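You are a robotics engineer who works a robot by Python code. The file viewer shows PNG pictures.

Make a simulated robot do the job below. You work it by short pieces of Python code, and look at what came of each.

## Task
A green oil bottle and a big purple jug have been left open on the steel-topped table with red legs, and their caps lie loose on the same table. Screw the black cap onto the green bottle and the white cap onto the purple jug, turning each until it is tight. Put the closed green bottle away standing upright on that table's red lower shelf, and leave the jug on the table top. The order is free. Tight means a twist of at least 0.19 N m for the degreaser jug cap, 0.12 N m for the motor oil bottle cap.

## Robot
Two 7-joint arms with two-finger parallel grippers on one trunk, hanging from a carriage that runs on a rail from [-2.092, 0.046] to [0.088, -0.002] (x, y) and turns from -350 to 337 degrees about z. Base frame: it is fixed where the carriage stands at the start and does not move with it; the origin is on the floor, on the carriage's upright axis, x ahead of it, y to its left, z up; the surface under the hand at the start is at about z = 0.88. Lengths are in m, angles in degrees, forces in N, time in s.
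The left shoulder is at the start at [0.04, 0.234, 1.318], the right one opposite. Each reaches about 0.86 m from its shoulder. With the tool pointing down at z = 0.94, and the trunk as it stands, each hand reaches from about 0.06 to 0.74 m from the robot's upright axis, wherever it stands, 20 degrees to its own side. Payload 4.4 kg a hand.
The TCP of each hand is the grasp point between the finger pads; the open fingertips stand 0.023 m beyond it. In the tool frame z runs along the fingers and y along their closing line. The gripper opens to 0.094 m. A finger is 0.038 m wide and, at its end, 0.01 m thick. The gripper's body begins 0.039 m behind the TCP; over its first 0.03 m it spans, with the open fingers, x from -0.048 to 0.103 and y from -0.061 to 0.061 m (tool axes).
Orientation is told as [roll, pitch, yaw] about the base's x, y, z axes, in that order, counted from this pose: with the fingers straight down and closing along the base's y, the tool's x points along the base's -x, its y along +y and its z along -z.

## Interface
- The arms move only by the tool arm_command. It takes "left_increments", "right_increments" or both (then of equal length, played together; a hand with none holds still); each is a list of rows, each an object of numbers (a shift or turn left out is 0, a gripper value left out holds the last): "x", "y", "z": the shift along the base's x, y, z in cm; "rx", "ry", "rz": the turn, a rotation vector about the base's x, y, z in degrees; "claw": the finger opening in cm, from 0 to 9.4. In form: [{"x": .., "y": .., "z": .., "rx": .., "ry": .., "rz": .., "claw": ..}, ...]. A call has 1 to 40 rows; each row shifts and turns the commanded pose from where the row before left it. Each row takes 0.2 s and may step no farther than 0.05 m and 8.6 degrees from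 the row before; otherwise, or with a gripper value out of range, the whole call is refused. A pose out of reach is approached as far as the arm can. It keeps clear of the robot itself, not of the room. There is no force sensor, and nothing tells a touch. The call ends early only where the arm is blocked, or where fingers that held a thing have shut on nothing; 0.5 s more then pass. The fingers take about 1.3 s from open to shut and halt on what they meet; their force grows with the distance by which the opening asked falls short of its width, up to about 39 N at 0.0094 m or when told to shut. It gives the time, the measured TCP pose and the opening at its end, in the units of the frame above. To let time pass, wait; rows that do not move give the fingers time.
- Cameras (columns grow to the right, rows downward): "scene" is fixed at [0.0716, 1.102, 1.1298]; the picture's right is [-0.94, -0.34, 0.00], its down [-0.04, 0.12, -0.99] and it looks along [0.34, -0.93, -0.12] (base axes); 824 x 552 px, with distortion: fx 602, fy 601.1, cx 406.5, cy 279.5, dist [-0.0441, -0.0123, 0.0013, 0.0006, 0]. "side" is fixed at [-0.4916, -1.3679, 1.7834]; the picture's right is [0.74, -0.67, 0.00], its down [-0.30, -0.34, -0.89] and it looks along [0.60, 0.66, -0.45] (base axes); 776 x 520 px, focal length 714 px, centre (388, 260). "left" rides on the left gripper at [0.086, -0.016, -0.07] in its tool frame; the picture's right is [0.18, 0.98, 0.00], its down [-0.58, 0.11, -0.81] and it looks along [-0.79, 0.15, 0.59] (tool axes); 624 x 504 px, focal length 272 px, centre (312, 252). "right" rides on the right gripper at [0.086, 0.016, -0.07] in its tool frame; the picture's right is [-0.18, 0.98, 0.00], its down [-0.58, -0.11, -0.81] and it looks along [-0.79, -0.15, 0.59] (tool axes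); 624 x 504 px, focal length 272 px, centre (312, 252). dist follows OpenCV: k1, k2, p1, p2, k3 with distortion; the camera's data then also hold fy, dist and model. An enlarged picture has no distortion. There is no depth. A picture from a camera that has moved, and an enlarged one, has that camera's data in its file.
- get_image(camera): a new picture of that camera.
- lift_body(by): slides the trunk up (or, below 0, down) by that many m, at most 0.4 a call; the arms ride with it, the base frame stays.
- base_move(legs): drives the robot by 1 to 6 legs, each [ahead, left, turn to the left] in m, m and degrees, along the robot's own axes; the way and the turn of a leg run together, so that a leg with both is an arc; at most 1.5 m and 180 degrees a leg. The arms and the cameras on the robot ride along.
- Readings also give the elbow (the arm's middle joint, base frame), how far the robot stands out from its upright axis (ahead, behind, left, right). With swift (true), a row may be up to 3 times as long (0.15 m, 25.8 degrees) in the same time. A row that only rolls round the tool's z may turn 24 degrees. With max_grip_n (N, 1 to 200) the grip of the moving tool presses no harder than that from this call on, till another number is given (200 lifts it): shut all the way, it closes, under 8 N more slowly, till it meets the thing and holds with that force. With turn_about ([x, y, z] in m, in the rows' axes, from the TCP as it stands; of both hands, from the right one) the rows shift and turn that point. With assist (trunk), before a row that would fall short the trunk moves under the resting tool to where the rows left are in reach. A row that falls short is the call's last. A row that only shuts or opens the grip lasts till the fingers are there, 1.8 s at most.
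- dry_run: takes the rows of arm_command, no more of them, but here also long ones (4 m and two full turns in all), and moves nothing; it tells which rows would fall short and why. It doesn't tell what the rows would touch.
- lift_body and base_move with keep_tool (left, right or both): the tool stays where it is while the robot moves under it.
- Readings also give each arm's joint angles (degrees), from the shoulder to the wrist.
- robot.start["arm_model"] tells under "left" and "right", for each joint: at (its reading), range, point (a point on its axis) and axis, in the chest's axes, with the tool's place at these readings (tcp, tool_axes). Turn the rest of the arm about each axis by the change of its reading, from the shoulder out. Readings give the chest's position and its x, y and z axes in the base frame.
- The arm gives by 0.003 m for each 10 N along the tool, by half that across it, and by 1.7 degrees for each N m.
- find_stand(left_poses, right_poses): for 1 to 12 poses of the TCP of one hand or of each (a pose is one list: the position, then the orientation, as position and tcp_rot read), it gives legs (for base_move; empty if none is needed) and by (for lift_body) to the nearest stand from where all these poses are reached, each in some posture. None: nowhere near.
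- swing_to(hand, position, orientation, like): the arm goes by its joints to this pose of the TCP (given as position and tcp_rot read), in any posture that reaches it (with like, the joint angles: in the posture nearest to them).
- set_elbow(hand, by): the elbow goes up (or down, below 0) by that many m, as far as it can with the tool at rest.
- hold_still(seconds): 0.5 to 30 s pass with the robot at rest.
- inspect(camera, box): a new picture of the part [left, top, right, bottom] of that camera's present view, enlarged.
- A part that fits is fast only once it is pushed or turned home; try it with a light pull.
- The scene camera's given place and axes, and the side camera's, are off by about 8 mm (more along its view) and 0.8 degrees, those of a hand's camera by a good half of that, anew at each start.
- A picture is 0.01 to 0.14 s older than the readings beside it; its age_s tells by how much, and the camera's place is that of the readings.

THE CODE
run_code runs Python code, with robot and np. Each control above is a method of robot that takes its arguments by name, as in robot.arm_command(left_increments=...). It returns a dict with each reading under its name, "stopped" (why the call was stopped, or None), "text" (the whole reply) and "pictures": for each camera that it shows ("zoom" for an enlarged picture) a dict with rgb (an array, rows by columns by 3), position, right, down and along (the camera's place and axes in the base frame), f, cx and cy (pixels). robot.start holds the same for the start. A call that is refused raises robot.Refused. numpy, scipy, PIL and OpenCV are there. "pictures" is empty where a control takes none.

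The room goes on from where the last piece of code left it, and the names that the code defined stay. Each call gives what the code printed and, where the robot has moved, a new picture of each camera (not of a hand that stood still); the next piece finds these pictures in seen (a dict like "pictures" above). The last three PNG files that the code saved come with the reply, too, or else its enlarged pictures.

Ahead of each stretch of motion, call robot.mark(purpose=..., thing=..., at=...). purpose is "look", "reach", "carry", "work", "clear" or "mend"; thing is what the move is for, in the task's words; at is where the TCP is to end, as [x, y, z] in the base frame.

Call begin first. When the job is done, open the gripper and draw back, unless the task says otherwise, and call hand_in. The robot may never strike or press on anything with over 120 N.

Request:
begin()

```text
The code runs in /workdir/runs/start0.
t: 0.0
left_position: [0.6111, 0.1106, 1.3767]
left_tcp_rot: [0.0, -0.1, 0.0]
left_opening: 0.0938
left_joint angles: [101.1, 17.3, -70.4, 65.2, 90.4, -115.2, 49.9]
left_elbow: [0.3954, 0.317, 1.3956]
right_position: [0.4209, -0.3947, 1.4472]
right_tcp_rot: [0.0, 0.0, -0.1]
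right_opening: 0.0936
right_joint angles: [137.0, 63.0, -103.1, 98.5, -63.8, 115.2, -141.1]
right_elbow: [0.181, -0.554, 1.4566]
trunk travel left (down, up): [-0.455, 0.315]
robot x, y, heading: [-0.0001, 0.0036, 0.1]
stands out: [0.666, 0.094, 0.399, 0.628]
chest position: [-0.0006, -0.001, 1.3177]
chest axes: [[1.0, 0.0, 0.0], [0.0, 1.0, 0.0], [0.0, 0.0, 1.0]]
at 0 s; pictures: scene, right, left, side
```

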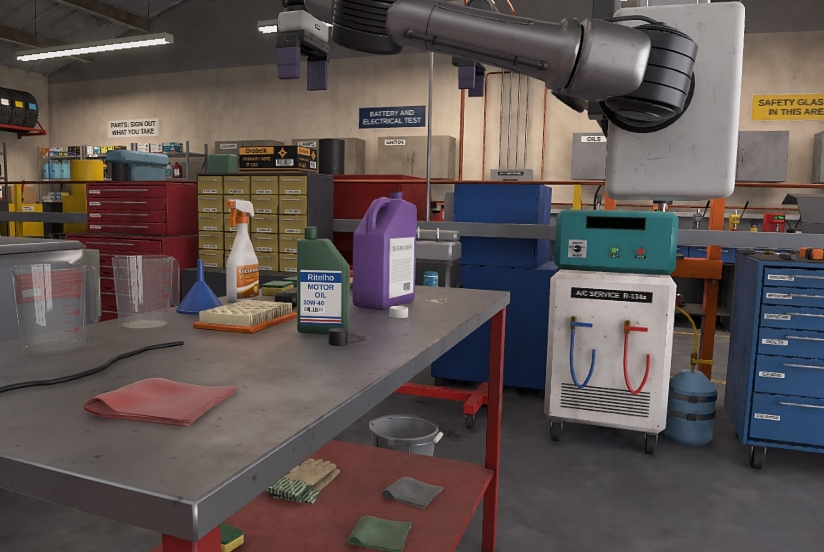

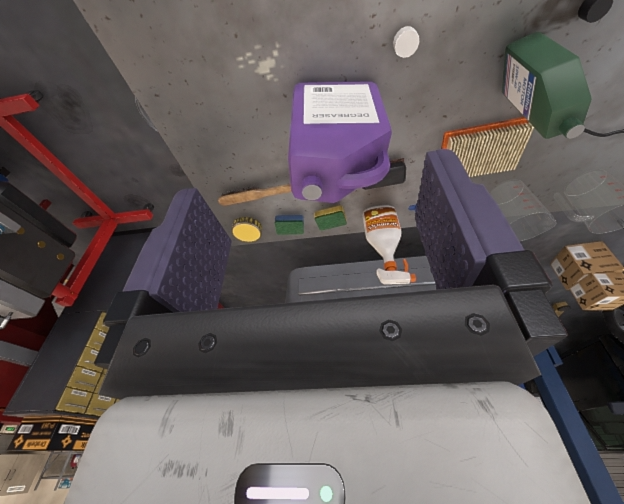

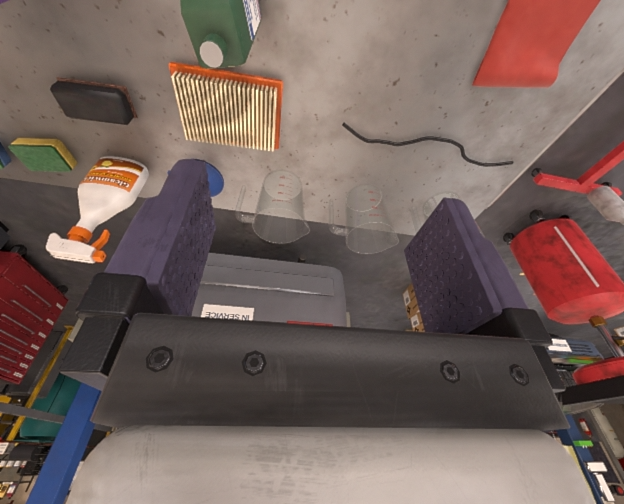

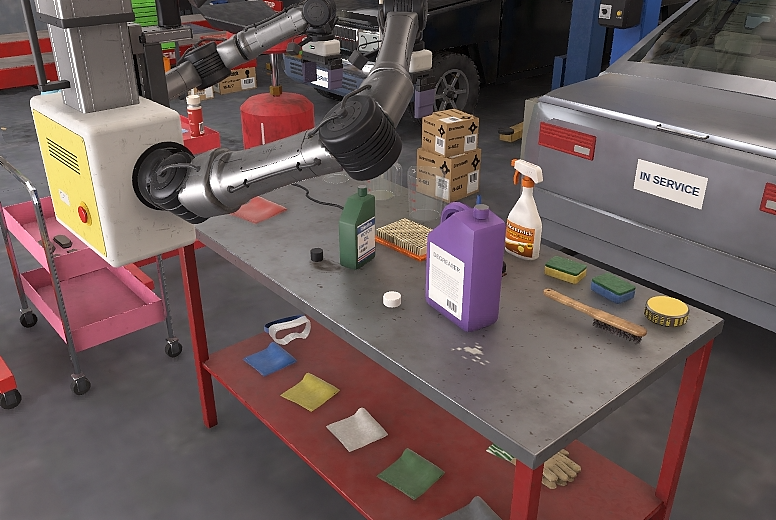

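```python
import json, os
print(os.getcwd(), os.listdir('.'))
s=robot.start
for k,v in s.items():
    if k not in('pictures','text'): print(k, v)
for k,p in s['pictures'].items():
    print(k,{a:(b if a!='rgb' else b.shape) for a,b in p.items()})
z1=robot.inspect(camera='scene',box=[270,180,450,360])
z2=robot.inspect(camera='side',box=[295,170,515,340])
print(z1['text']); print({a:(b if a!='rgb' else b.shape) for a,b in z1['pictures']['zoom'].items()})
```

```text
/workdir/runs/start0 ['now.json', '.link', '.new', '.mark', '.shown', 'printed.txt', 'pics']
stopped None
t 0.0
left_position [0.6111, 0.1106, 1.3767]
left_tcp_rot [0.0, -0.1, 0.0]
left_opening 0.0938
left_joint angles [101.1, 17.3, -70.4, 65.2, 90.4, -115.2, 49.9]
left_elbow [0.3954, 0.317, 1.3956]
right_position [0.4209, -0.3947, 1.4472]
right_tcp_rot [0.0, 0.0, -0.1]
right_opening 0.0936
right_joint angles [137.0, 63.0, -103.1, 98.5, -63.8, 115.2, -141.1]
right_elbow [0.181, -0.554, 1.4566]
trunk travel left (down, up) [-0.455, 0.315]
robot x, y, heading [-0.0001, 0.0036, 0.1]
stands out [0.666, 0.094, 0.399, 0.628]
chest position [-0.0006, -0.001, 1.3177]
chest axes [[1.0, 0.0, 0.0], [0.0, 1.0, 0.0], [0.0, 0.0, 1.0]]
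arm_model {'left': {'at': [101.12, 17.25, -70.38, 65.2, 90.4, -115.17, 49.89], 'range': [[-66.0, 170.0], [-23.0, 147.0], [-147.0, 147.0], [2.0, 144.0], [-164.0, 164.0], [-115.0, 115.0], [-172.0, 172.0]], 'point': [[0.04, 0.1614, 0.0], [0.04, 0.2343, 0.0], [0.1453, 0.2677, 0.0207], [0.3975, 0.3173, 0.081], [0.4821, 0.2654, 0.1255], [0.6111, 0.1122, 0.2196], [0.6111, 0.1122, 0.1646]], 'axis': [[0.0, -1.0, 0.0], [-0.1928, 0.0, 0.9812], [-0.9371, -0.2966, -0.1841], [0.2793, -0.3207, -0.905], [-0.5831, 0.6922, -0.4253], [-0.7648, -0.6443, 0.0], [-0.0001, 0.0, 1.0]], 'slides': [False, False, False, False, False, False, False], 'tcp': [0.6111, 0.1122, 0.0576], 'tool_axes': [[-1.0, 0.0, -0.0001], [0.0, 1.0, 0.0], [0.0001, 0.0, -1.0]]}, 'right': {'at': [137.0, 63.04, -103.13, 98.54, -63.84, 115.16, -141.06], 'range': [[-66.0, 170.0], [-23.0, 147.0], [-147.0, 147.0], [2.0, 144.0], [-164.0, 164.0], [-115.0, 115.0], [-172.0, 172.0]], 'point': [[0.04, -0.1614, 0.0], [0.04, -0.2344, 0.0], [0.0747, -0.3345, 0.0373], [0.1795, -0.5544, 0.1392], [0.2659, -0.5206, 0.196], [0.4217, -0.3947, 0.2901], [0.4217, -0.3947, 0.2351]], 'axis': [[0.0, -1.0, 0.0], [0.7313, 0.0, -0.682], [0.3092, -0.8913, 0.3315], [-0.5741, 0.103, 0.8123], [0.7039, 0.5689, 0.4253], [-0.6286, 0.7777, 0.0], [0.0001, 0.0, -1.0]], 'slides': [False, False, False, False, False, False, False], 'tcp': [0.4217, -0.3947, 0.1281], 'tool_axes': [[-1.0, -0.0001, -0.0001], [-0.0001, 1.0, 0.0], [0.0001, 0.0, -1.0]]}}
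scene {'position': array([0.0716, 1.102 , 1.1298]), 'right': array([-0.9409, -0.3387,  0.    ]), 'down': array([-0.0423,  0.1174, -0.9922]), 'along': array([ 0.3361, -0.9335, -0.1248]), 'f': 602.0, 'cx': 406.5, 'cy': 279.5, 'fy': 601.1, 'dist': array([-0.0441, -0.0123,  0.0013,  0.0006,  0.    ]), 'model': 'radial', 'age_s': 0.114, 'rgb': (552, 824, 3)}
right {'position': array([ 0.3337, -0.3791,  1.5172]), 'right': array([ 1.827e-01,  9.831e-01, -8.000e-04]), 'down': array([ 0.5816, -0.1075,  0.8063]), 'along': array([ 0.7927, -0.1478, -0.5915]), 'f': 271.8, 'cx': 312.0, 'cy': 252.0, 'age_s': 0.125, 'rgb': (504, 624, 3)}
left {'position': array([0.5246, 0.0947, 1.4466]), 'right': array([-0.1838,  0.983 ,  0.0014]), 'down': array([0.5818, 0.1077, 0.8062]), 'along': array([ 0.7924,  0.1489, -0.5917]), 'f': 271.8, 'cx': 312.0, 'cy': 252.0, 'age_s': 0.131, 'rgb': (504, 624, 3)}
side {'position': array([-0.4916, -1.3679,  1.7834]), 'right': array([ 0.7431, -0.6692,  0.    ]), 'down': array([-0.3037, -0.3372, -0.8911]), 'along': array([ 0.5963,  0.6621, -0.4538]), 'f': 714.3, 'cx': 388.0, 'cy': 260.0, 'age_s': 0.115, 'rgb': (520, 776, 3)}
3.04 times; it has an f, cx and cy of its own
{'position': array([0.0716, 1.102 , 1.1298]), 'right': array([-0.9409, -0.3387,  0.    ]), 'down': array([-0.0423,  0.1174, -0.9922]), 'along': array([ 0.3361, -0.9335, -0.1248]), 'f': 1827.4, 'cx': 553.9, 'cy': 303.9, 'age_s': 0.114, 'rgb': (549, 824, 3)}
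at 0 s; pictures: 002_zoom.png, 003_zoom.png
```

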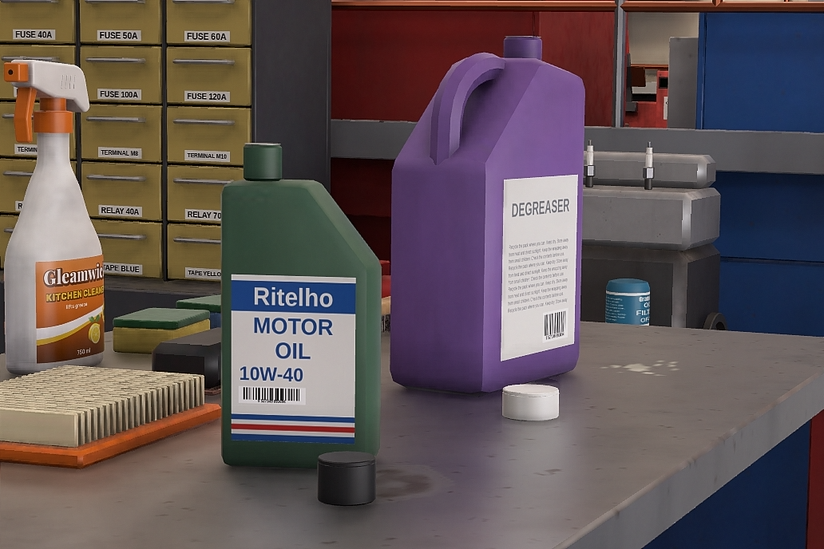

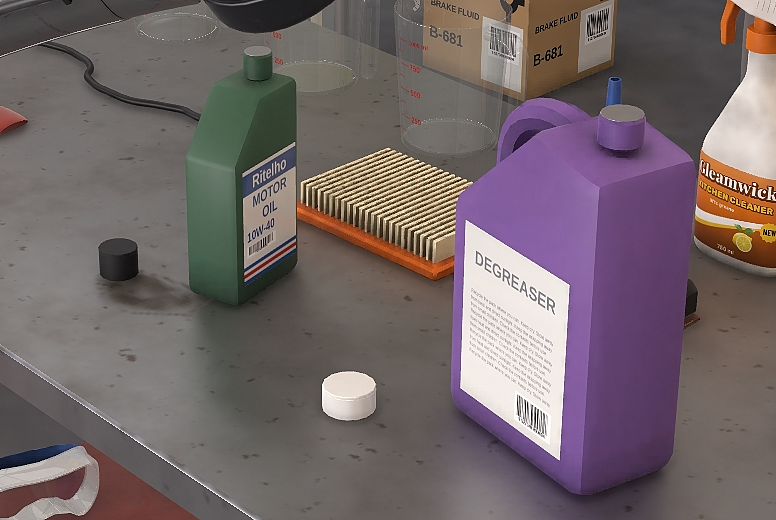

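```python
import cv2
from PIL import Image, ImageDraw
from scipy.spatial.transform import Rotation as Rot
def ray(p,u,v):
    x=(u-p['cx'])/p['f']; y=(v-p['cy'])/p.get('fy',p['f'])
    if p.get('dist') is not None:
        K=np.array([[p['f'],0,p['cx']],[0,p['fy'],p['cy']],[0,0,1]])
        x,y=cv2.undistortPoints(np.array([[[u,v]]],float),K,np.array(p['dist']))[0,0]
    d=np.array(p['along'])+x*np.array(p['right'])+y*np.array(p['down'])
    return np.array(p['position'],float), d/np.linalg.norm(d)
def proj(p,X):
    d=np.array(X,float)-p['position']; z=d@p['along']; x=d@p['right']/z; y=d@p['down']/z
    if p.get('dist') is not None:
        k1,k2,p1,p2,k3=p['dist']; r=x*x+y*y; a=1+k1*r+k2*r*r+k3*r**3
        x,y=x*a+2*p1*x*y+p2*(r+2*x*x), y*a+p1*(r+2*y*y)+2*p2*x*y
    return np.array([p['cx']+p['f']*x,p['cy']+p.get('fy',p['f'])*y])
def tri(obs):
    A=np.zeros((3,3));b=np.zeros(3);R=[]
    for p,u,v in obs:
        o,d=ray(p,u,v);M=np.eye(3)-np.outer(d,d);A+=M;b+=M@o;R.append((o,M))
    X=np.linalg.solve(A,b)
    return X,[round(float(np.linalg.norm(M@(X-o))),4) for o,M in R]
def onz(p,u,v,z):
    o,d=ray(p,u,v);return o+d*(z-o[2])/d[2]
np.set_printoptions(precision=4,suppress=True)
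Z1=z1['pictures']['zoom'];Z2=z2['pictures']['zoom']
def zoom(cam,box,name=None):
    p=robot.inspect(camera=cam,box=box)['pictures']['zoom']
    if name: Image.fromarray(p['rgb']).save(name)
    return p
Z3=zoom('right',[270,10,470,210],'a.png')
Z4=zoom('right',[474,0,624,150],'b.png')
Z5=zoom('left',[160,0,290,100],'c.png')
print('gneck',tri([(Z1,263,145),(Z2,258,50)]))
print('jneck',tri([(Z1,523,38),(Z2,622,113)]))
print('bcap',tri([(Z1,346,458),(Z2,118,247)]))
print('wcap',tri([(Z1,530.5,389),(Z2,348.5,383)]))
```

```text
gneck (array([0.6668, 0.0215, 1.0843]), [0.0014, 0.0014])
jneck (array([ 0.6474, -0.4139,  1.1638]), [0.0028, 0.0028])
bcap (array([0.5661, 0.1059, 0.8948]), [0.0004, 0.0004])
wcap (array([ 0.5638, -0.2115,  0.8865]), [0.0001, 0.0001])
at 0 s; pictures: a.png, b.png, c.png
```

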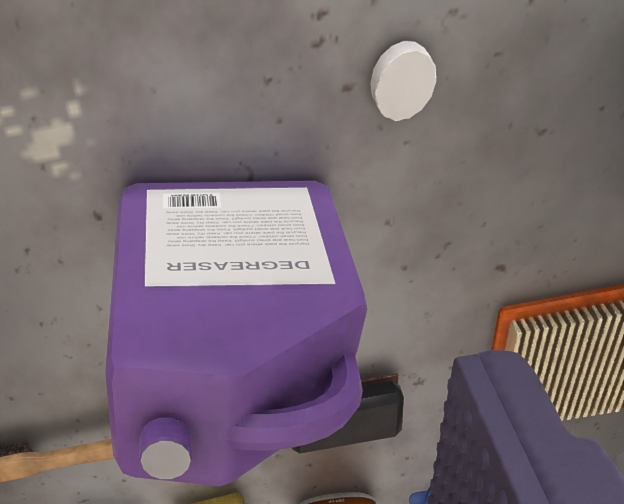

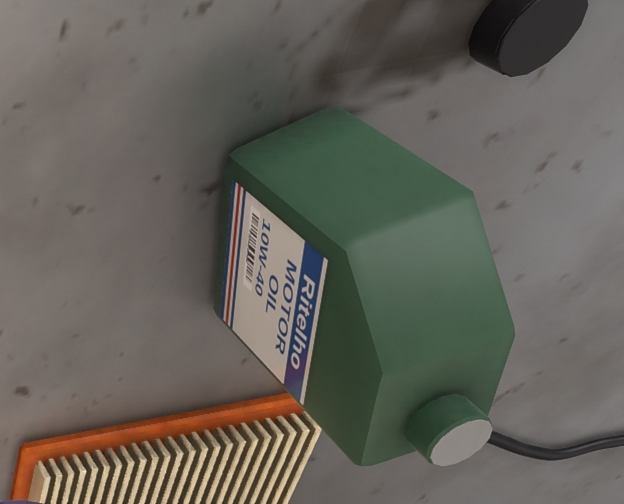

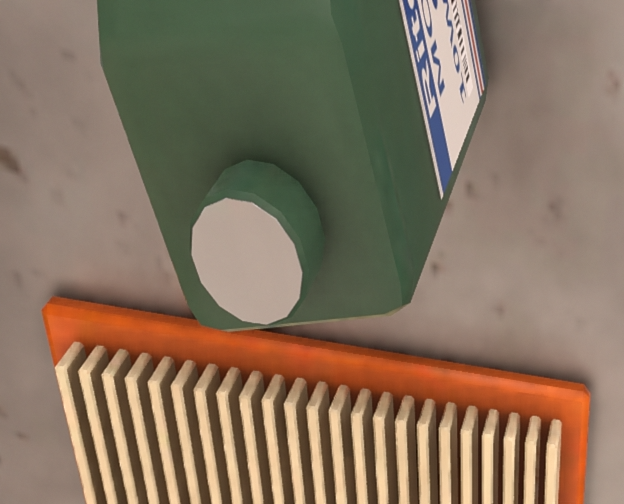

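```python
print('gneck',tri([(Z1,263,145),(Z2,258,50),(Z4,461.5,442),(Z5,247,261)]), tri([(Z4,461.5,442),(Z5,247,261)]))
print('jneck',tri([(Z1,523,38),(Z2,622,113),(Z3,165,459.5)]))
print('bcap',tri([(Z1,346,458),(Z2,118,247),(Z4,543,30)]))
print('wcap',tri([(Z1,530.5,389),(Z2,348.5,383),(Z3,407.5,86)]))
S=robot.start['pictures']
Z6=zoom('scene',[140,300,520,552],'a.png')
Z7=zoom('side',[170,220,610,515],'b.png')
Z8=zoom('side',[440,280,776,520],'c.png')
```

```text
gneck (array([0.6622, 0.0116, 1.0851]), [0.0085, 0.0052, 0.0035, 0.0075]) (array([0.6564, 0.0061, 1.0886]), [0.0011, 0.0011])
jneck (array([ 0.6435, -0.4272,  1.1652]), [0.0081, 0.0095, 0.0105])
bcap (array([0.5628, 0.0999, 0.8929]), [0.006, 0.0045, 0.009])
wcap (array([ 0.5584, -0.2229,  0.886 ]), [0.0091, 0.0073, 0.0122])
at 0 s; pictures: a.png, b.png, c.png
```

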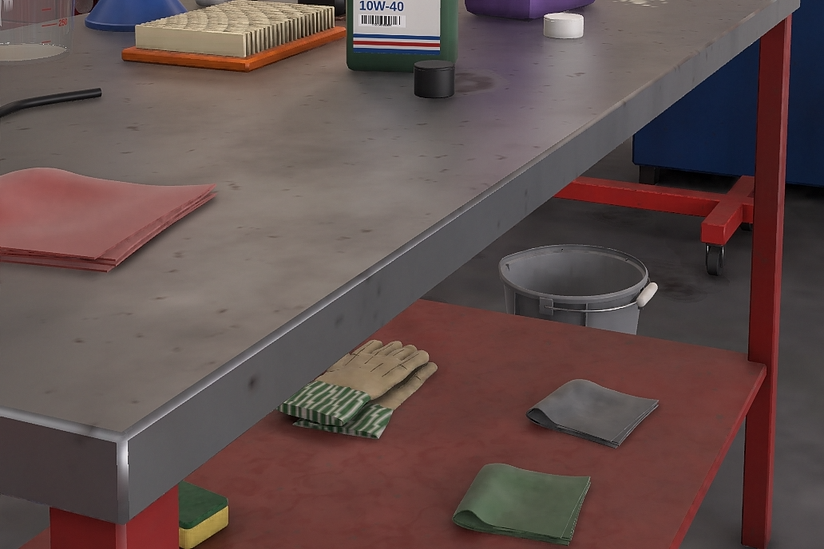

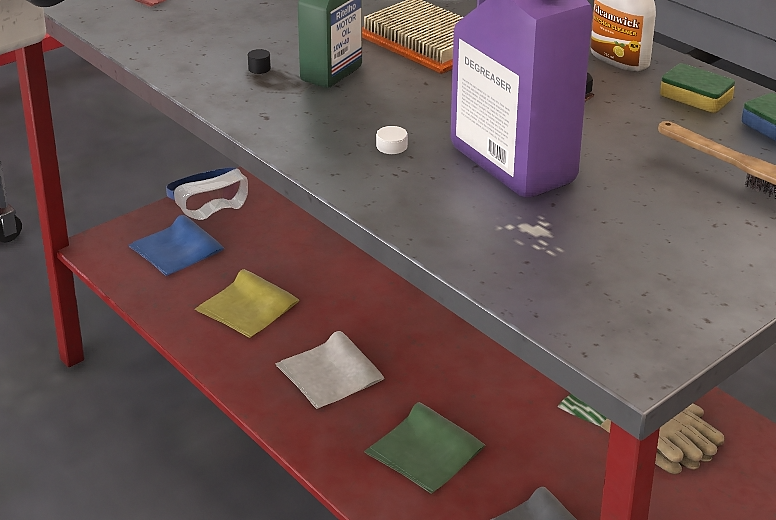

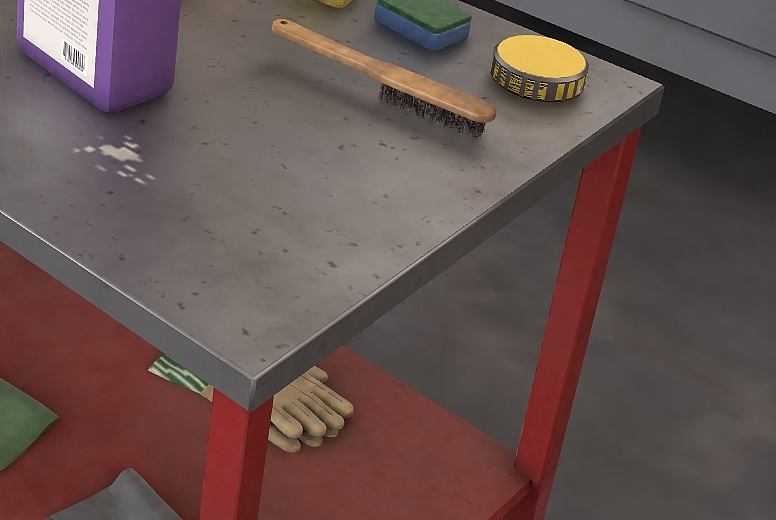

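```python
Z9=zoom('scene',[240,0,378,100],'a.png')
Z10=zoom('scene',[410,20,548,112],'b.png')
Z11=zoom('side',[290,20,460,134],'c.png')
for nm,X in (('L',[0.6111,0.1106,1.3767]),('R',[0.4209,-0.3947,1.4472])):
    for dy in (-0.047,0.047):
        Y=np.array(X)+[0,dy,-0.023]
        print(nm,dy,proj(Z9,Y),proj(Z10,Y),proj(Z11,Y))
```

```text
L -0.047 [493.3769 464.6827] [-497.1523  385.9334] [196.5521 307.9675]
L 0.047 [358.1062 410.4838] [-645.5111  326.4904] [ 94.8846 278.8053]
R -0.047 [1340.847  483.802] [432.3147 406.9025] [591.0882 429.9786]
R 0.047 [1295.0729  445.853 ] [382.1117 365.2817] [436.367  385.2005]
at 0 s; pictures: a.png, b.png, c.png
```

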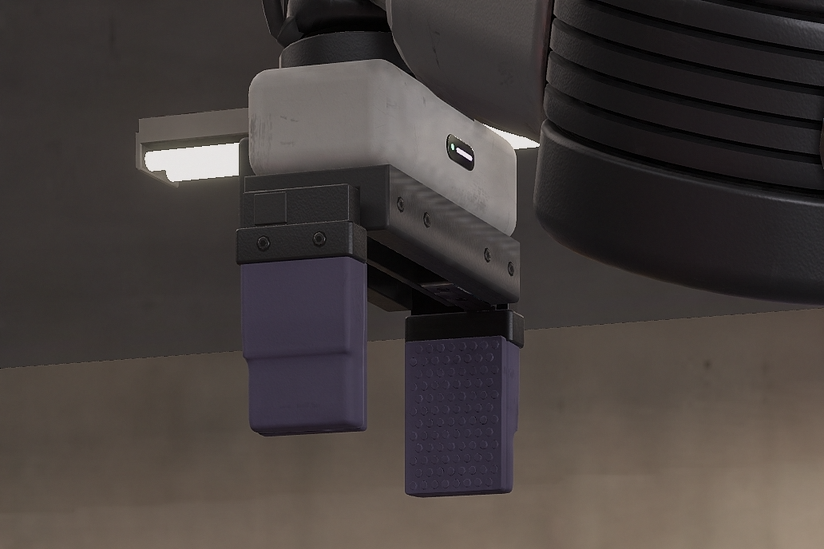

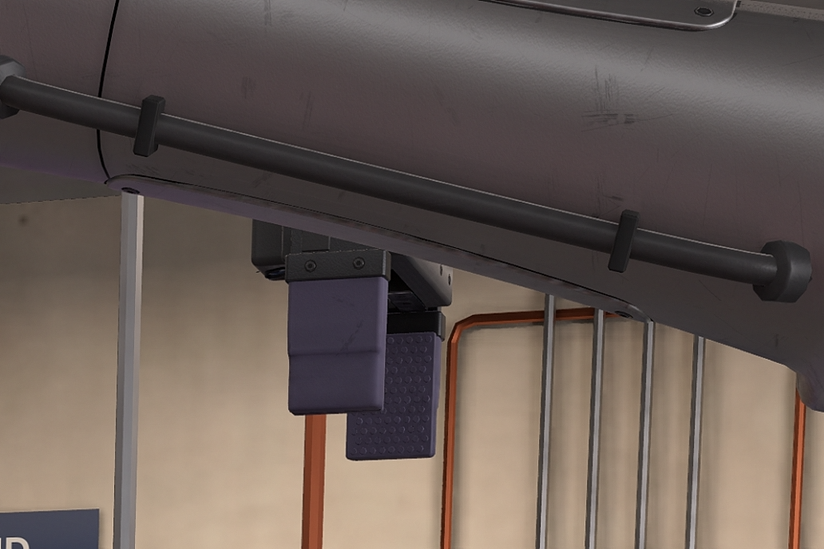

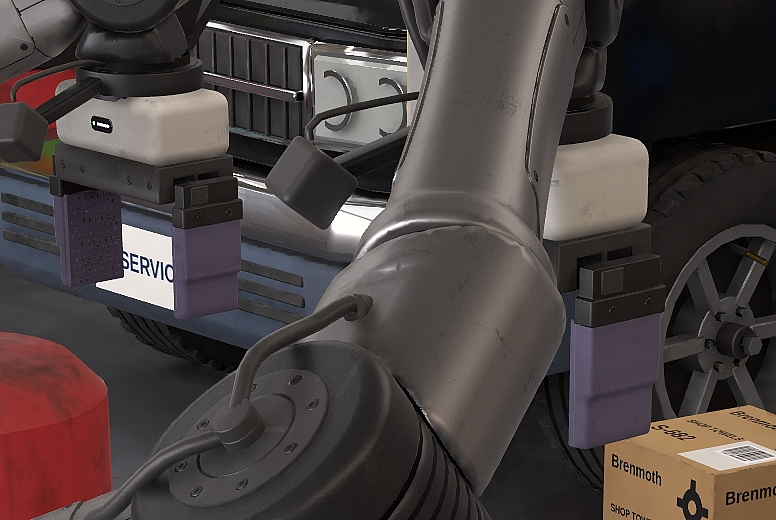

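```python
Z12=zoom('right',[200,150,440,300],'a.png')
Z13=zoom('left',[0,40,300,280],'b.png')
Z14=zoom('side',[490,140,740,360],'c.png')
```

```text
at 0 s; pictures: a.png, b.png, c.png
```

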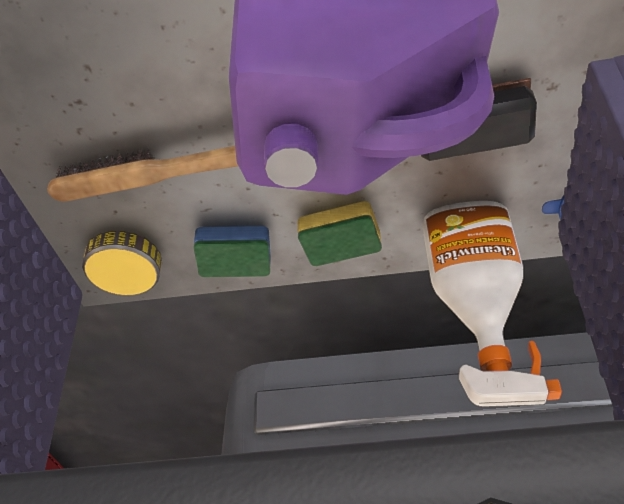

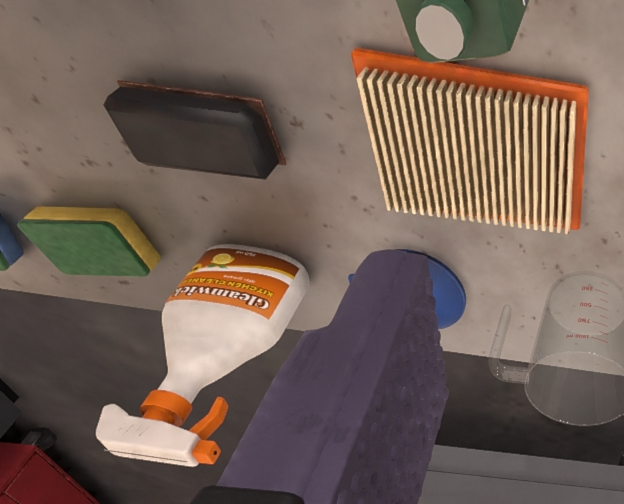

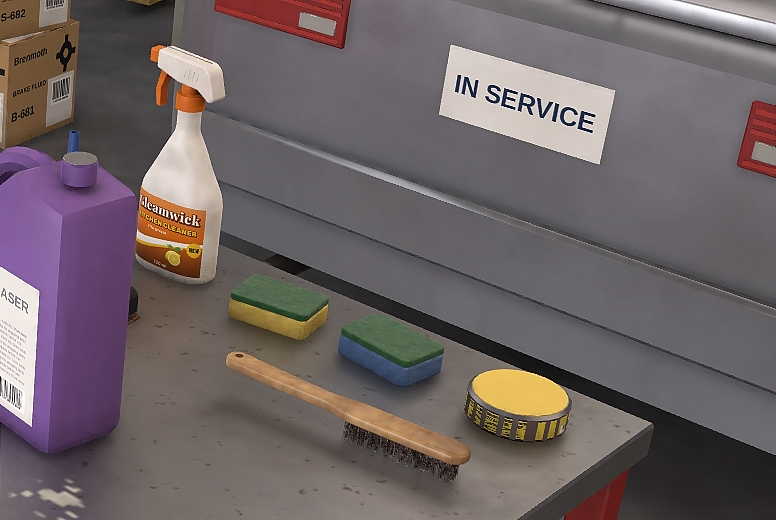

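```python
Z15=zoom('left',[320,0,624,240],'a.png')
Z16=zoom('scene',[60,190,330,440],'b.png')
Z17=zoom('right',[420,90,624,230],'c.png')
```

```text
at 0 s; pictures: a.png, b.png, c.png
```

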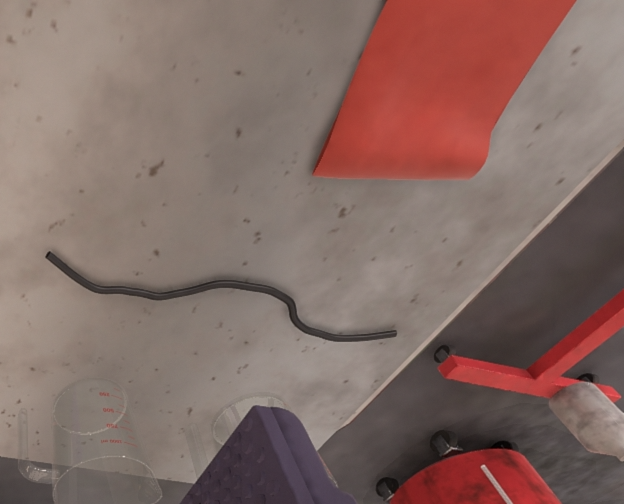

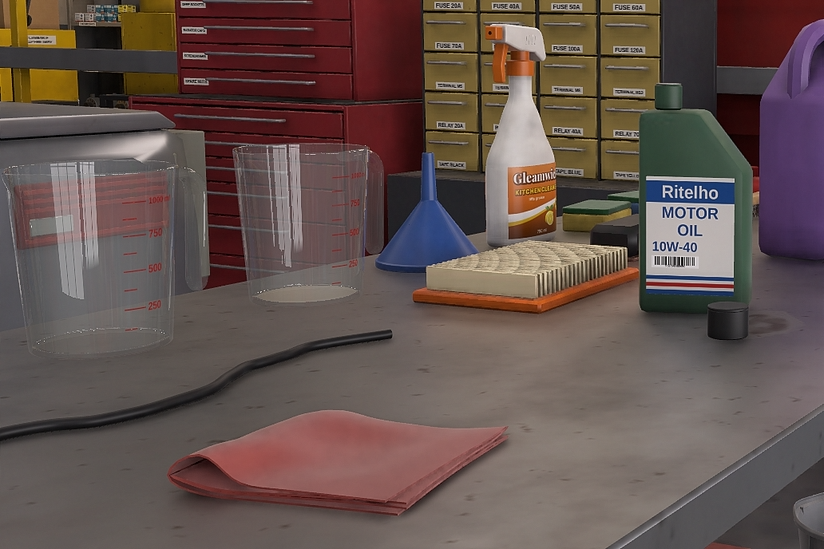

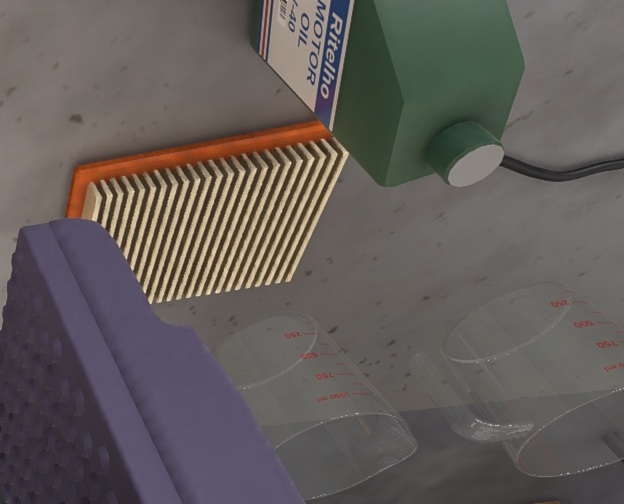

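```python
Z18=zoom('right',[110,130,560,400],'a.png')
Z19=zoom('left',[100,130,560,400],'b.png')
def Rtool(rpy):
    return Rot.from_euler('xyz',rpy,degrees=True).as_matrix()@np.diag([-1,1,-1.])
for nm,Z in (('right',Z18),('left',Z19)):
    P=np.array(s[nm+'_position']);R=Rtool(s[nm+'_tcp_rot'])
    im=Image.fromarray(Z['rgb']).resize((Z['rgb'].shape[1]*2,Z['rgb'].shape[0]*2),Image.LANCZOS);d=ImageDraw.Draw(im)
    for sy in (-1,1):
        pts=[proj(Z,P+R@np.array([x,sy*0.0469,z]))*2 for x,z in ((-0.019,-0.03),(-0.019,0.023),(0.019,0.023),(0.019,-0.03))]
        d.line([tuple(p) for p in pts],fill=(255,255,0))
    im.save('a.png' if nm=='right' else 'b.png')
    print(nm,R.T@(Z['position']-P),Z['f'],Z['cx'],Z['cy'])
```

```text
right [ 0.0872  0.0154 -0.07  ] 376.9 280.1 234.0
left [ 0.0864 -0.0159 -0.0701] 368.7 287.6 234.4
at 0 s; pictures: a.png, b.png
```

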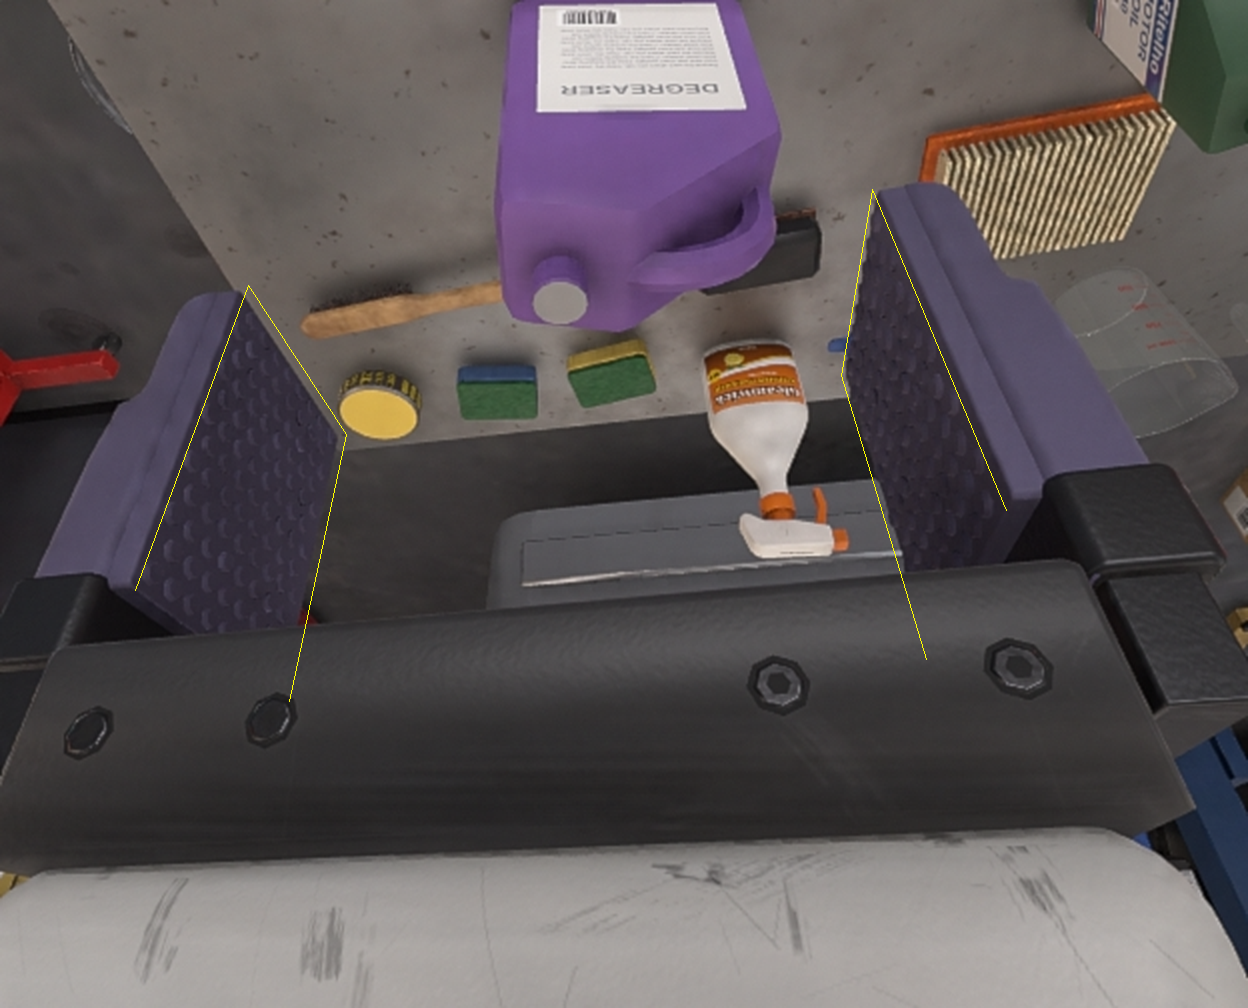

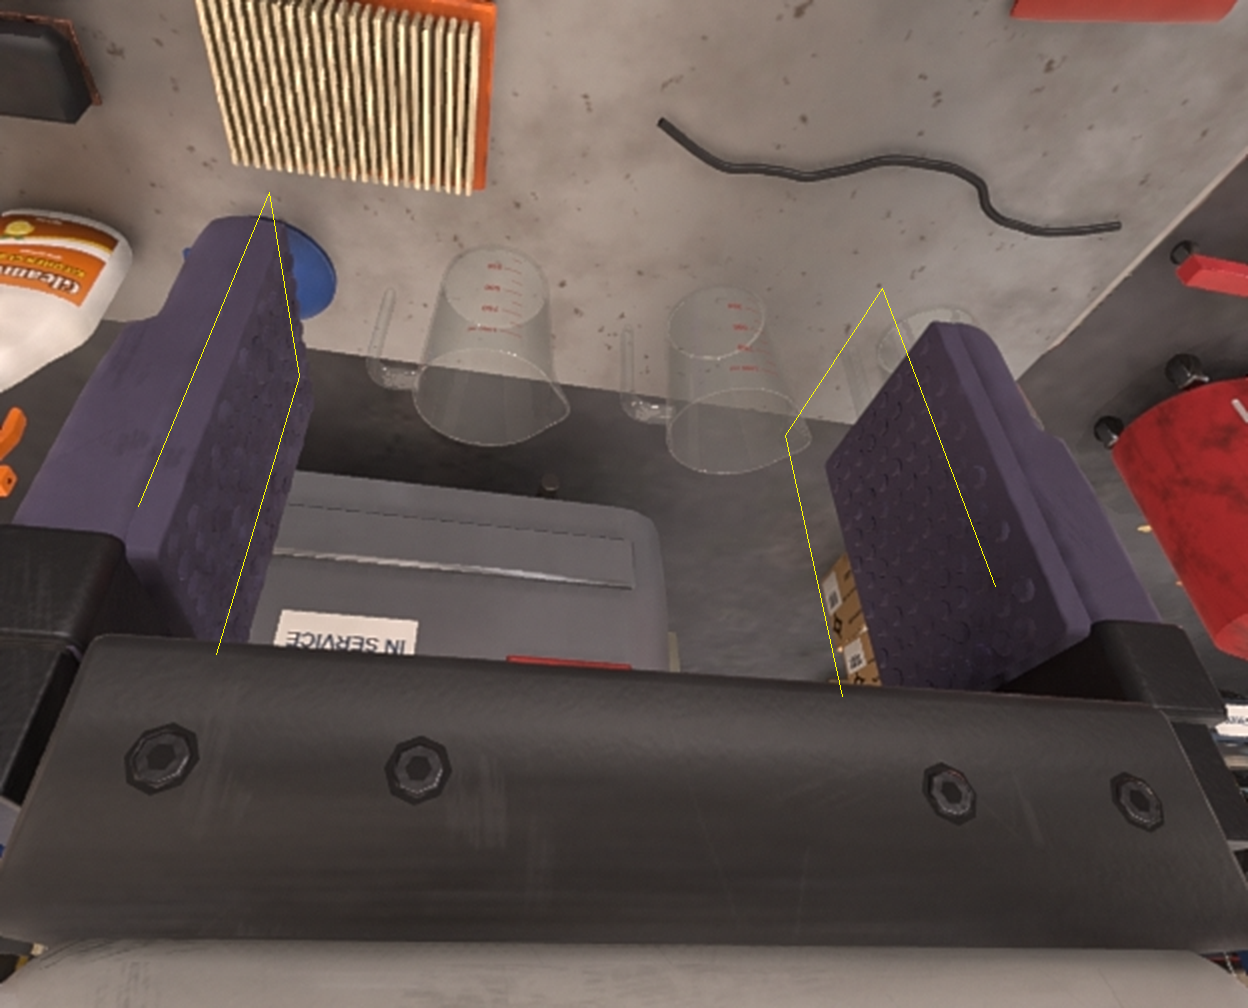

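```python
from scipy.optimize import least_squares
cams=['scene','side','right','left']
def corr(p,c):
    Rc=np.stack([p['right'],p['down'],p['along']],1)
    U,_,Vt=np.linalg.svd(Rc);Rc=U@Vt
    R2=Rc@Rot.from_rotvec(c[3:]).as_matrix()
    q=dict(p);q['position']=p['position']+Rc@c[:3];q['right'],q['down'],q['along']=R2.T
    return q
free={
 'gneck':[('scene',Z1,263,145),('side',Z2,258,50),('right',Z4,461.5,442),('left',Z5,247,261)],
 'jneck':[('scene',Z1,523,38),('side',Z2,622,113),('right',Z3,165,459.5)],
 'bcap':[('scene',Z1,346,458),('side',Z2,118,247),('right',Z4,543,30)],
 'wcap':[('scene',Z1,530.5,389),('side',Z2,348.5,383),('right',Z3,407.5,86)],
 'tin':[('side',Z14,518,392),('right',Z12,121,272)],
 'filtA':[('side',Z2,436,275),('right',Z17,76,166),('left',Z5,47,303)],
 'filtB':[('scene',Z16,540,303),('left',Z5,590,391)],
 'cable':[('scene',Z16,391,334),('left',Z15,48,255)],
 'nozzle':[('scene',Z16,487,32),('side',Z14,153,53),('right',Z12,561,390),('left',Z13,215,453)],
 'funnel':[('scene',Z16,428,153),('side',Z2,614.5,78),('right',Z12,545,209)],
 'sponge':[('side',Z14,279,296),('right',Z12,340,241),('left',Z13,84,248)],
 'sponge2':[('side',Z14,392,338),('right',Z12,232,259)],
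}
PL=np.array(s['left_position']);RL=Rtool(s['left_tcp_rot']);PR=np.array(s['right_position']);RR=Rtool(s['right_tcp_rot'])
L=lambda *v:PL+RL@np.array(v);Rr=lambda *v:PR+RR@np.array(v)
h=0.0469
known=[('scene',Z9,453,495.5,L(0,-h,.023),3),('scene',Z9,314,434,L(0,h,.023),4),('scene',Z10,389,459.5,Rr(0,-h,.023),3),('scene',Z10,338,414,Rr(0,h,.023),3),
('side',Z11,97,283,L(0,h,.023),3),('side',Z11,212,314,L(0,-h-.01,.023),3),('side',Z11,617,442,Rr(0,-h-.01,.023),3),
('right',Z18,247/2,288/2,Rr(.019,-h,.023),2),('right',Z18,342/2,437/2,Rr(-.019,-h,.023),2),('right',Z18,875/2,187/2,Rr(.019,h,.023),2),('right',Z18,842/2,377/2,Rr(-.019,h,.023),4),
('left',Z19,283/2,217/2,L(.019,-h,.023),2),('left',Z19,314/2,405/2,L(-.019,-h,.023),4),('left',Z19,932/2,320/2,L(.019,h,.023),2),('left',Z19,824/2,462/2,L(-.019,h,.023),2)]
scr=[('right',Z18,Rr,np.array([(89,732),(271,719),(778,685),(1018,668)])/2,2),('left',Z19,L,np.array([(162,758),(418,769),(950,793),(1138,801)])/2,2),('scene',Z9,L,np.array([(511,269),(487,254),(427,219),(401,204)]),2)]
def BA(verbose=True):
    names=list(free)
    def res(x,show=False):
        C={c:x[6*i:6*i+6] for i,c in enumerate(cams)};r=[]
        for c in cams:
            k=1 if c in('scene','side') else 0.6
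            r+=list(C[c][:3]/(np.array([.006,.006,.012])*k))+list(C[c][3:]/np.radians(.6*k))
        xs,zs,y1,y2=x[24:28]
        for c,Z,T,uv,sg in scr:
            q=corr(Z,C[c])
            for y,w in zip((-y2,-y1,y1,y2),uv):
                e=proj(q,T(xs,y,zs))-w;r+=list(e/sg)
                if show:print('screw',c,e)
        for c,Z,u,v,X,sg in known:
            e=proj(corr(Z,C[c]),X)-(u,v);r+=list(e/sg)
            if show:print('known',c,e)
        for i,n in enumerate(names):
            X=x[28+3*i:31+3*i]
            for c,Z,u,v in free[n]:
                e=proj(corr(Z,C[c]),X)-(u,v);r+=list(e/2)
                if show:print(n,c,e)
        return np.array(r)
    x0=np.r_[np.zeros(24),0.03,-0.05,0.025,0.045,np.concatenate([tri([o[1:] for o in free[n]])[0] for n in names])]
    o=least_squares(res,x0,loss='soft_l1',x_scale=0.01)
    if verbose:res(o.x,True)
    C={c:o.x[6*i:6*i+6] for i,c in enumerate(cams)}
    cov=np.linalg.inv(o.jac.T@o.jac);sd=np.sqrt(np.diag(cov))
    for c in cams:print(c,C[c][:3],np.degrees(C[c][3:]))
    print(o.x[24:28])
    P={n:o.x[28+3*i:31+3*i] for i,n in enumerate(names)}
    for i,n in enumerate(names):print(n,P[n],sd[28+3*i:31+3*i])
    return C,P
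C,PT=BA()
```

```text
screw right [0.3485 0.0416]
screw right [0.5253 0.3283]
screw right [0.1506 0.0791]
screw right [-0.3693  0.4371]
screw left [-0.6432 -0.8546]
screw left [ 0.0113 -0.2833]
screw left [0.3443 0.2852]
screw left [0.2641 0.7174]
screw scene [-0.6507 -0.2896]
screw scene [0.093  0.9331]
screw scene [0.4357 0.5916]
screw scene [0.5329 0.2464]
known scene [-2.6097 -4.004 ]
known scene [ 0.6635 -0.5748]
known scene [-0.573  -2.1109]
known scene [1.2774 0.4803]
known side [ 1.6341 -0.7494]
known side [-0.5038  1.2629]
known side [-1.8222  0.1872]
known right [-2.0569 -1.4157]
known right [ 0.3882 -0.6523]
known right [-0.1867  0.0576]
known right [-0.2522 -1.2585]
known left [2.9995 1.0797]
known left [0.8907 0.3694]
known left [-0.9841 -1.719 ]
known left [-2.3874  1.2116]
gneck scene [-1.2255 -0.9068]
gneck side [-0.5588  0.2986]
gneck right [-0.3411 -0.4237]
gneck left [-0.068 -0.092]
jneck scene [ 0.1362 -0.0532]
jneck side [0.1767 0.0275]
jneck right [ 0.1545 -0.0428]
bcap scene [0.0658 0.2541]
bcap side [-0.3025 -0.768 ]
bcap right [-0.233  -0.0546]
wcap scene [-0.3617  0.157 ]
wcap side [-0.0764 -0.4852]
wcap right [-0.4186 -0.3791]
tin side [ 0.3558 -0.4564]
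tin right [ 0.1172 -0.7887]
filtA side [-0.6738  0.9027]
filtA right [0.2348 3.0141]
filtA left [ 0.025  -0.3609]
filtB scene [0.0775 0.0261]
filtB left [0.0107 0.0273]
cable scene [-0.7118 -0.3723]
cable left [-0.3247 -0.9123]
nozzle scene [1.1792 1.0606]
nozzle side [ 0.8514 -2.2439]
nozzle right [ 0.1312 -1.481 ]
nozzle left [0.3449 0.7914]
funnel scene [1.6042 0.8591]
funnel side [0.8452 1.5723]
funnel right [90.2108 66.7751]
sponge side [ 0.0947 -0.1184]
sponge right [ 0.01   -0.2598]
sponge left [-0.011   0.0764]
sponge2 side [ 0.0495 -0.0572]
sponge2 right [ 0.0166 -0.0902]
scene [-0.0044 -0.0013  0.0143] [ 0.7417  1.1552 -0.7579]
side [-0.0078 -0.0009 -0.0046] [ 0.03    0.2529 -0.2605]
right [-0.0008 -0.0005  0.0011] [-0.1617  0.4392  0.2243]
left [-0.0048 -0.0051  0.0057] [ 0.3246 -0.0206  0.0291]
[ 0.027  -0.048   0.0213  0.0388]
gneck [0.6521 0.0048 1.0963] [0.0012 0.001  0.0016]
jneck [ 0.6261 -0.4311  1.1814] [0.0017 0.0014 0.0018]
bcap [0.5521 0.0862 0.9083] [0.0019 0.0019 0.0021]
wcap [ 0.5451 -0.2325  0.9048] [0.0021 0.0018 0.0023]
tin [ 0.9916 -0.7216  0.9158] [0.0051 0.0035 0.0049]
filtA [ 0.7546 -0.1201  0.8885] [0.0024 0.0016 0.003 ]
filtB [0.7452 0.0779 0.8946] [0.0022 0.0016 0.003 ]
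cable [0.8051 0.2091 0.8876] [0.0027 0.0024 0.0031]
nozzle [ 1.0039 -0.216   1.1437] [0.003  0.002  0.0028]
funnel [ 1.0047 -0.1056  1.009 ] [0.0036 0.003  0.0033]
sponge [ 0.9888 -0.4328  0.914 ] [0.0038 0.0026 0.0039]
sponge2 [ 0.9955 -0.5733  0.9153] [0.0054 0.0031 0.0049]
at 0 s; pictures: none, as the robot has not moved
```

```python
free['funnel']=free['funnel'][:2]
C,PT=BA(False)
sc=lambda Z:corr(Z,C['scene']);sd=lambda Z:corr(Z,C['side']);rc=lambda Z:corr(Z,C['right']);lc=lambda Z:corr(Z,C['left'])
Z20=zoom('scene',[270,215,408,307],'a.png')
Z21=zoom('scene',[285,270,423,362],'b.png')
Z22=zoom('side',[285,180,430,277],'c.png')
print('table corner -y near',tri([(sc(S['scene']),510,292),(sd(Z8),254,379)]))
for z in (0.88,0.884):
  print(z,'corner -y near',onz(sd(Z8),254,379,z),'far',onz(sd(Z8),663,86,z),'+y near',onz(sc(Z6),122,435,z),onz(sd(Z7),50,14,z))
print('shelf green cloth corners',tri([(sc(Z6),567,545),(sd(Z7),365,451)]),tri([(sc(Z6),591,478),(sd(Z7),430,491)]))
print('glove cuff',tri([(sc(Z6),380,437),(sd(Z7),557,407)]))
```

```text
scene [-0.0035 -0.0007  0.0131] [ 0.7538  1.1162 -0.7589]
side [-0.0075 -0.0004 -0.0052] [ 0.0392  0.244  -0.2667]
right [-0.0007 -0.0004  0.0011] [-0.1031  0.3693  0.2288]
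left [-0.0048 -0.005   0.0056] [ 0.3364 -0.0561  0.0421]
[ 0.027  -0.0481  0.0213  0.0387]
gneck [0.6521 0.0046 1.0959] [0.0012 0.001  0.0016]
jneck [ 0.626  -0.4314  1.1812] [0.0017 0.0015 0.0018]
bcap [0.5521 0.086  0.9077] [0.0018 0.0019 0.0021]
wcap [ 0.545  -0.2326  0.9044] [0.002  0.0018 0.0023]
tin [ 0.9904 -0.7223  0.9161] [0.0051 0.0034 0.0048]
filtA [ 0.7545 -0.1205  0.8882] [0.0023 0.0016 0.003 ]
filtB [0.7454 0.0777 0.894 ] [0.0022 0.0016 0.003 ]
cable [0.8055 0.209  0.8869] [0.0027 0.0024 0.003 ]
nozzle [ 1.0041 -0.2166  1.1433] [0.0031 0.002  0.0028]
funnel [ 1.0059 -0.1036  1.0096] [0.0032 0.0026 0.003 ]
sponge [ 0.9884 -0.4334  0.9139] [0.0038 0.0026 0.0039]
sponge2 [ 0.9943 -0.5741  0.9157] [0.0054 0.0031 0.0049]
table corner -y near (array([ 0.3736, -0.8079,  0.8811]), [0.0005, 0.0005])
0.88 corner -y near [ 0.374  -0.8074  0.88  ] far [ 1.0943 -0.8208  0.88  ] +y near [0.4044 0.6884 0.88  ] [0.4087 0.4968 0.88  ]
0.884 corner -y near [ 0.3701 -0.8099  0.884 ] far [ 1.0872 -0.8232  0.884 ] +y near [0.3992 0.6948 0.884 ] [0.4046 0.4885 0.884 ]
shelf green cloth corners (array([ 0.5207, -0.2033,  0.3049]), [0.0007, 0.0007]) (array([ 0.5365, -0.3403,  0.3111]), [0.0019, 0.0019])
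glove cuff (array([ 0.8303, -0.3458,  0.3094]), [0.0015, 0.0015])
at 0 s; pictures: a.png, b.png, c.png
```

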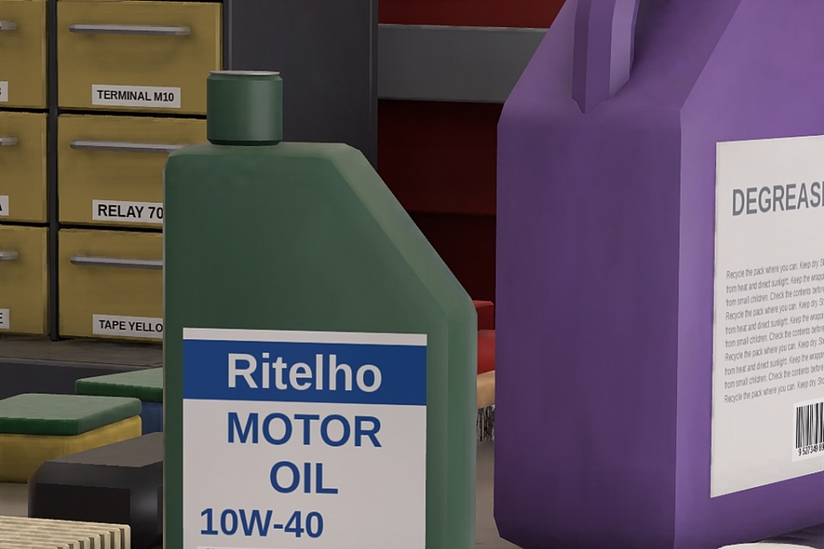

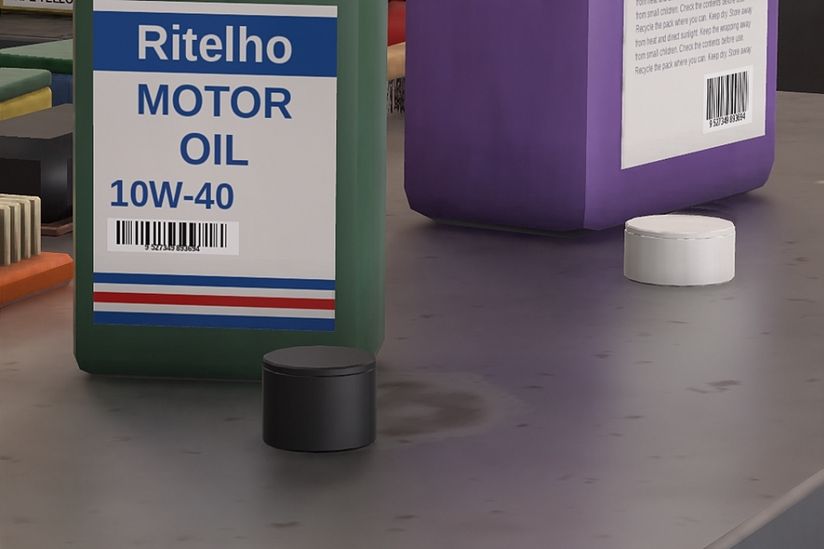

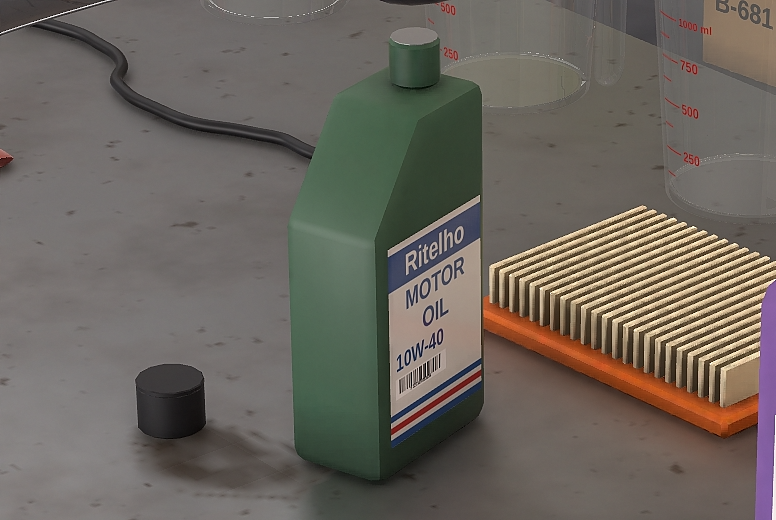

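```python
print('green -y label')
for a,b in zip([(388,250),(480,195),(391,447),(481,386)],[(328,260),(303,404),(235,181),(223,322)]):print(tri([(sd(Z22),*a),(rc(Z4),*b)]))
print('green +y label',tri([(sc(Z20),183,328),(lc(Z5),442,198)]),tri([(sc(Z21),93,324),(lc(Z5),483,91)]))
print('green shoulder',tri([(sd(Z22),377,238),(rc(Z4),346,250)]),tri([(sd(Z22),291,220),(rc(Z4),472,191)]),tri([(sd(Z22),420,116),(rc(Z4),383,373)]),tri([(sd(Z22),335,97),(rc(Z4),515,333)]))
print('green bottom',tri([(sd(Z22),380,481),(rc(Z4),232,152)]))
print('jug label')
for a,b,c in zip([(466,221),(570,283),(460,388),(559,466)],[(504,180),(578,175),(501,361),(574,343)],[(335,283),(145,286),(307,188),(147,190)]):print(tri([(sd(Z2),*a),(sc(Z1),*b),(rc(Z3),*c)]))
def size(p,X,px):return px*((X-p['position'])@p['along'])/p['f']
print('gneck d,h',size(sc(Z20),PT['gneck'],np.array([76,70])))
print('bcap d,h',size(sc(Z21),PT['bcap'],np.array([113,83])))
print('wcap d,h',size(sc(Z21),PT['wcap'],np.array([111,53])))
print('jneck d,h',size(sc(Z1),PT['jneck'],np.array([39,21])))
# top-down maps
def ortho(p,z,x0=0.25,x1=1.2,y0=-0.95,y1=0.85,res=0.002):
    xs=np.arange(x1,x0,-res);ys=np.arange(y1,y0,-res)
    X,Y=np.meshgrid(xs,ys,indexing='ij');P=np.stack([X,Y,np.full_like(X,z)],-1)
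    uv=proj(p,P.reshape(-1,3));im=cv2.remap(p['rgb'],uv[0].reshape(X.shape).astype('f4'),uv[1].reshape(X.shape).astype('f4'),cv2.INTER_CUBIC)
    im=Image.fromarray(im);d=ImageDraw.Draw(im)
    for x in np.arange(np.ceil(x0*10)/10,x1,0.1):
        d.line([(0,(x1-x)/res),(im.width,(x1-x)/res)],fill=(255,255,0));d.text((0,(x1-x)/res),'%.1f'%x)
    for y in np.arange(np.ceil(y0*10)/10,y1,0.1):
        d.line([((y1-y)/res,0),((y1-y)/res,im.height)],fill=(255,255,0));d.text(((y1-y)/res,0),'%.1f'%y)
    return im
ortho(sd(S['side']),0.303).save('a.png');ortho(sc(S['scene']),0.303).save('b.png');ortho(sd(S['side']),0.881).save('c.png')
```

```text
green -y label
(array([ 0.5956, -0.0409,  1.0108]), [0.0001, 0.0001])
(array([ 0.6743, -0.0198,  1.0109]), [0.0002, 0.0002])
(array([ 0.5976, -0.039 ,  0.9003]), [0.0003, 0.0003])
(array([ 0.6801, -0.0149,  0.8989]), [0.0011, 0.0011])
green +y label (array([0.6581, 0.0366, 1.0118]), [0.0002, 0.0002]) (array([0.6603, 0.0352, 0.9021]), [0.0009, 0.0009])
green shoulder (array([ 0.5884, -0.0404,  1.0193]), [0.0005, 0.0005]) (array([0.5723, 0.0067, 1.018 ]), [0.0003, 0.0003]) (array([ 0.6242, -0.0318,  1.0714]), [0.0003, 0.0003]) (array([0.6179, 0.0254, 1.0657]), [0.0005, 0.0005])
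green bottom (array([ 0.59  , -0.0374,  0.8829]), [0.0007, 0.0007])
jug label
(array([ 0.5969, -0.3082,  1.0616]), [0.0009, 0.0007, 0.0004])
(array([ 0.5751, -0.4356,  1.0629]), [0.0006, 0.0002, 0.0004])
(array([ 0.5976, -0.3081,  0.9129]), [0.0009, 0.0005, 0.0006])
(array([ 0.5757, -0.4367,  0.9114]), [0.0033, 0.0026, 0.0012])
gneck d,h [0.0257 0.0237]
bcap d,h [0.0354 0.026 ]
wcap d,h [0.044 0.021]
jneck d,h [0.0342 0.0184]
at 0 s; pictures: a.png, b.png, c.png
```

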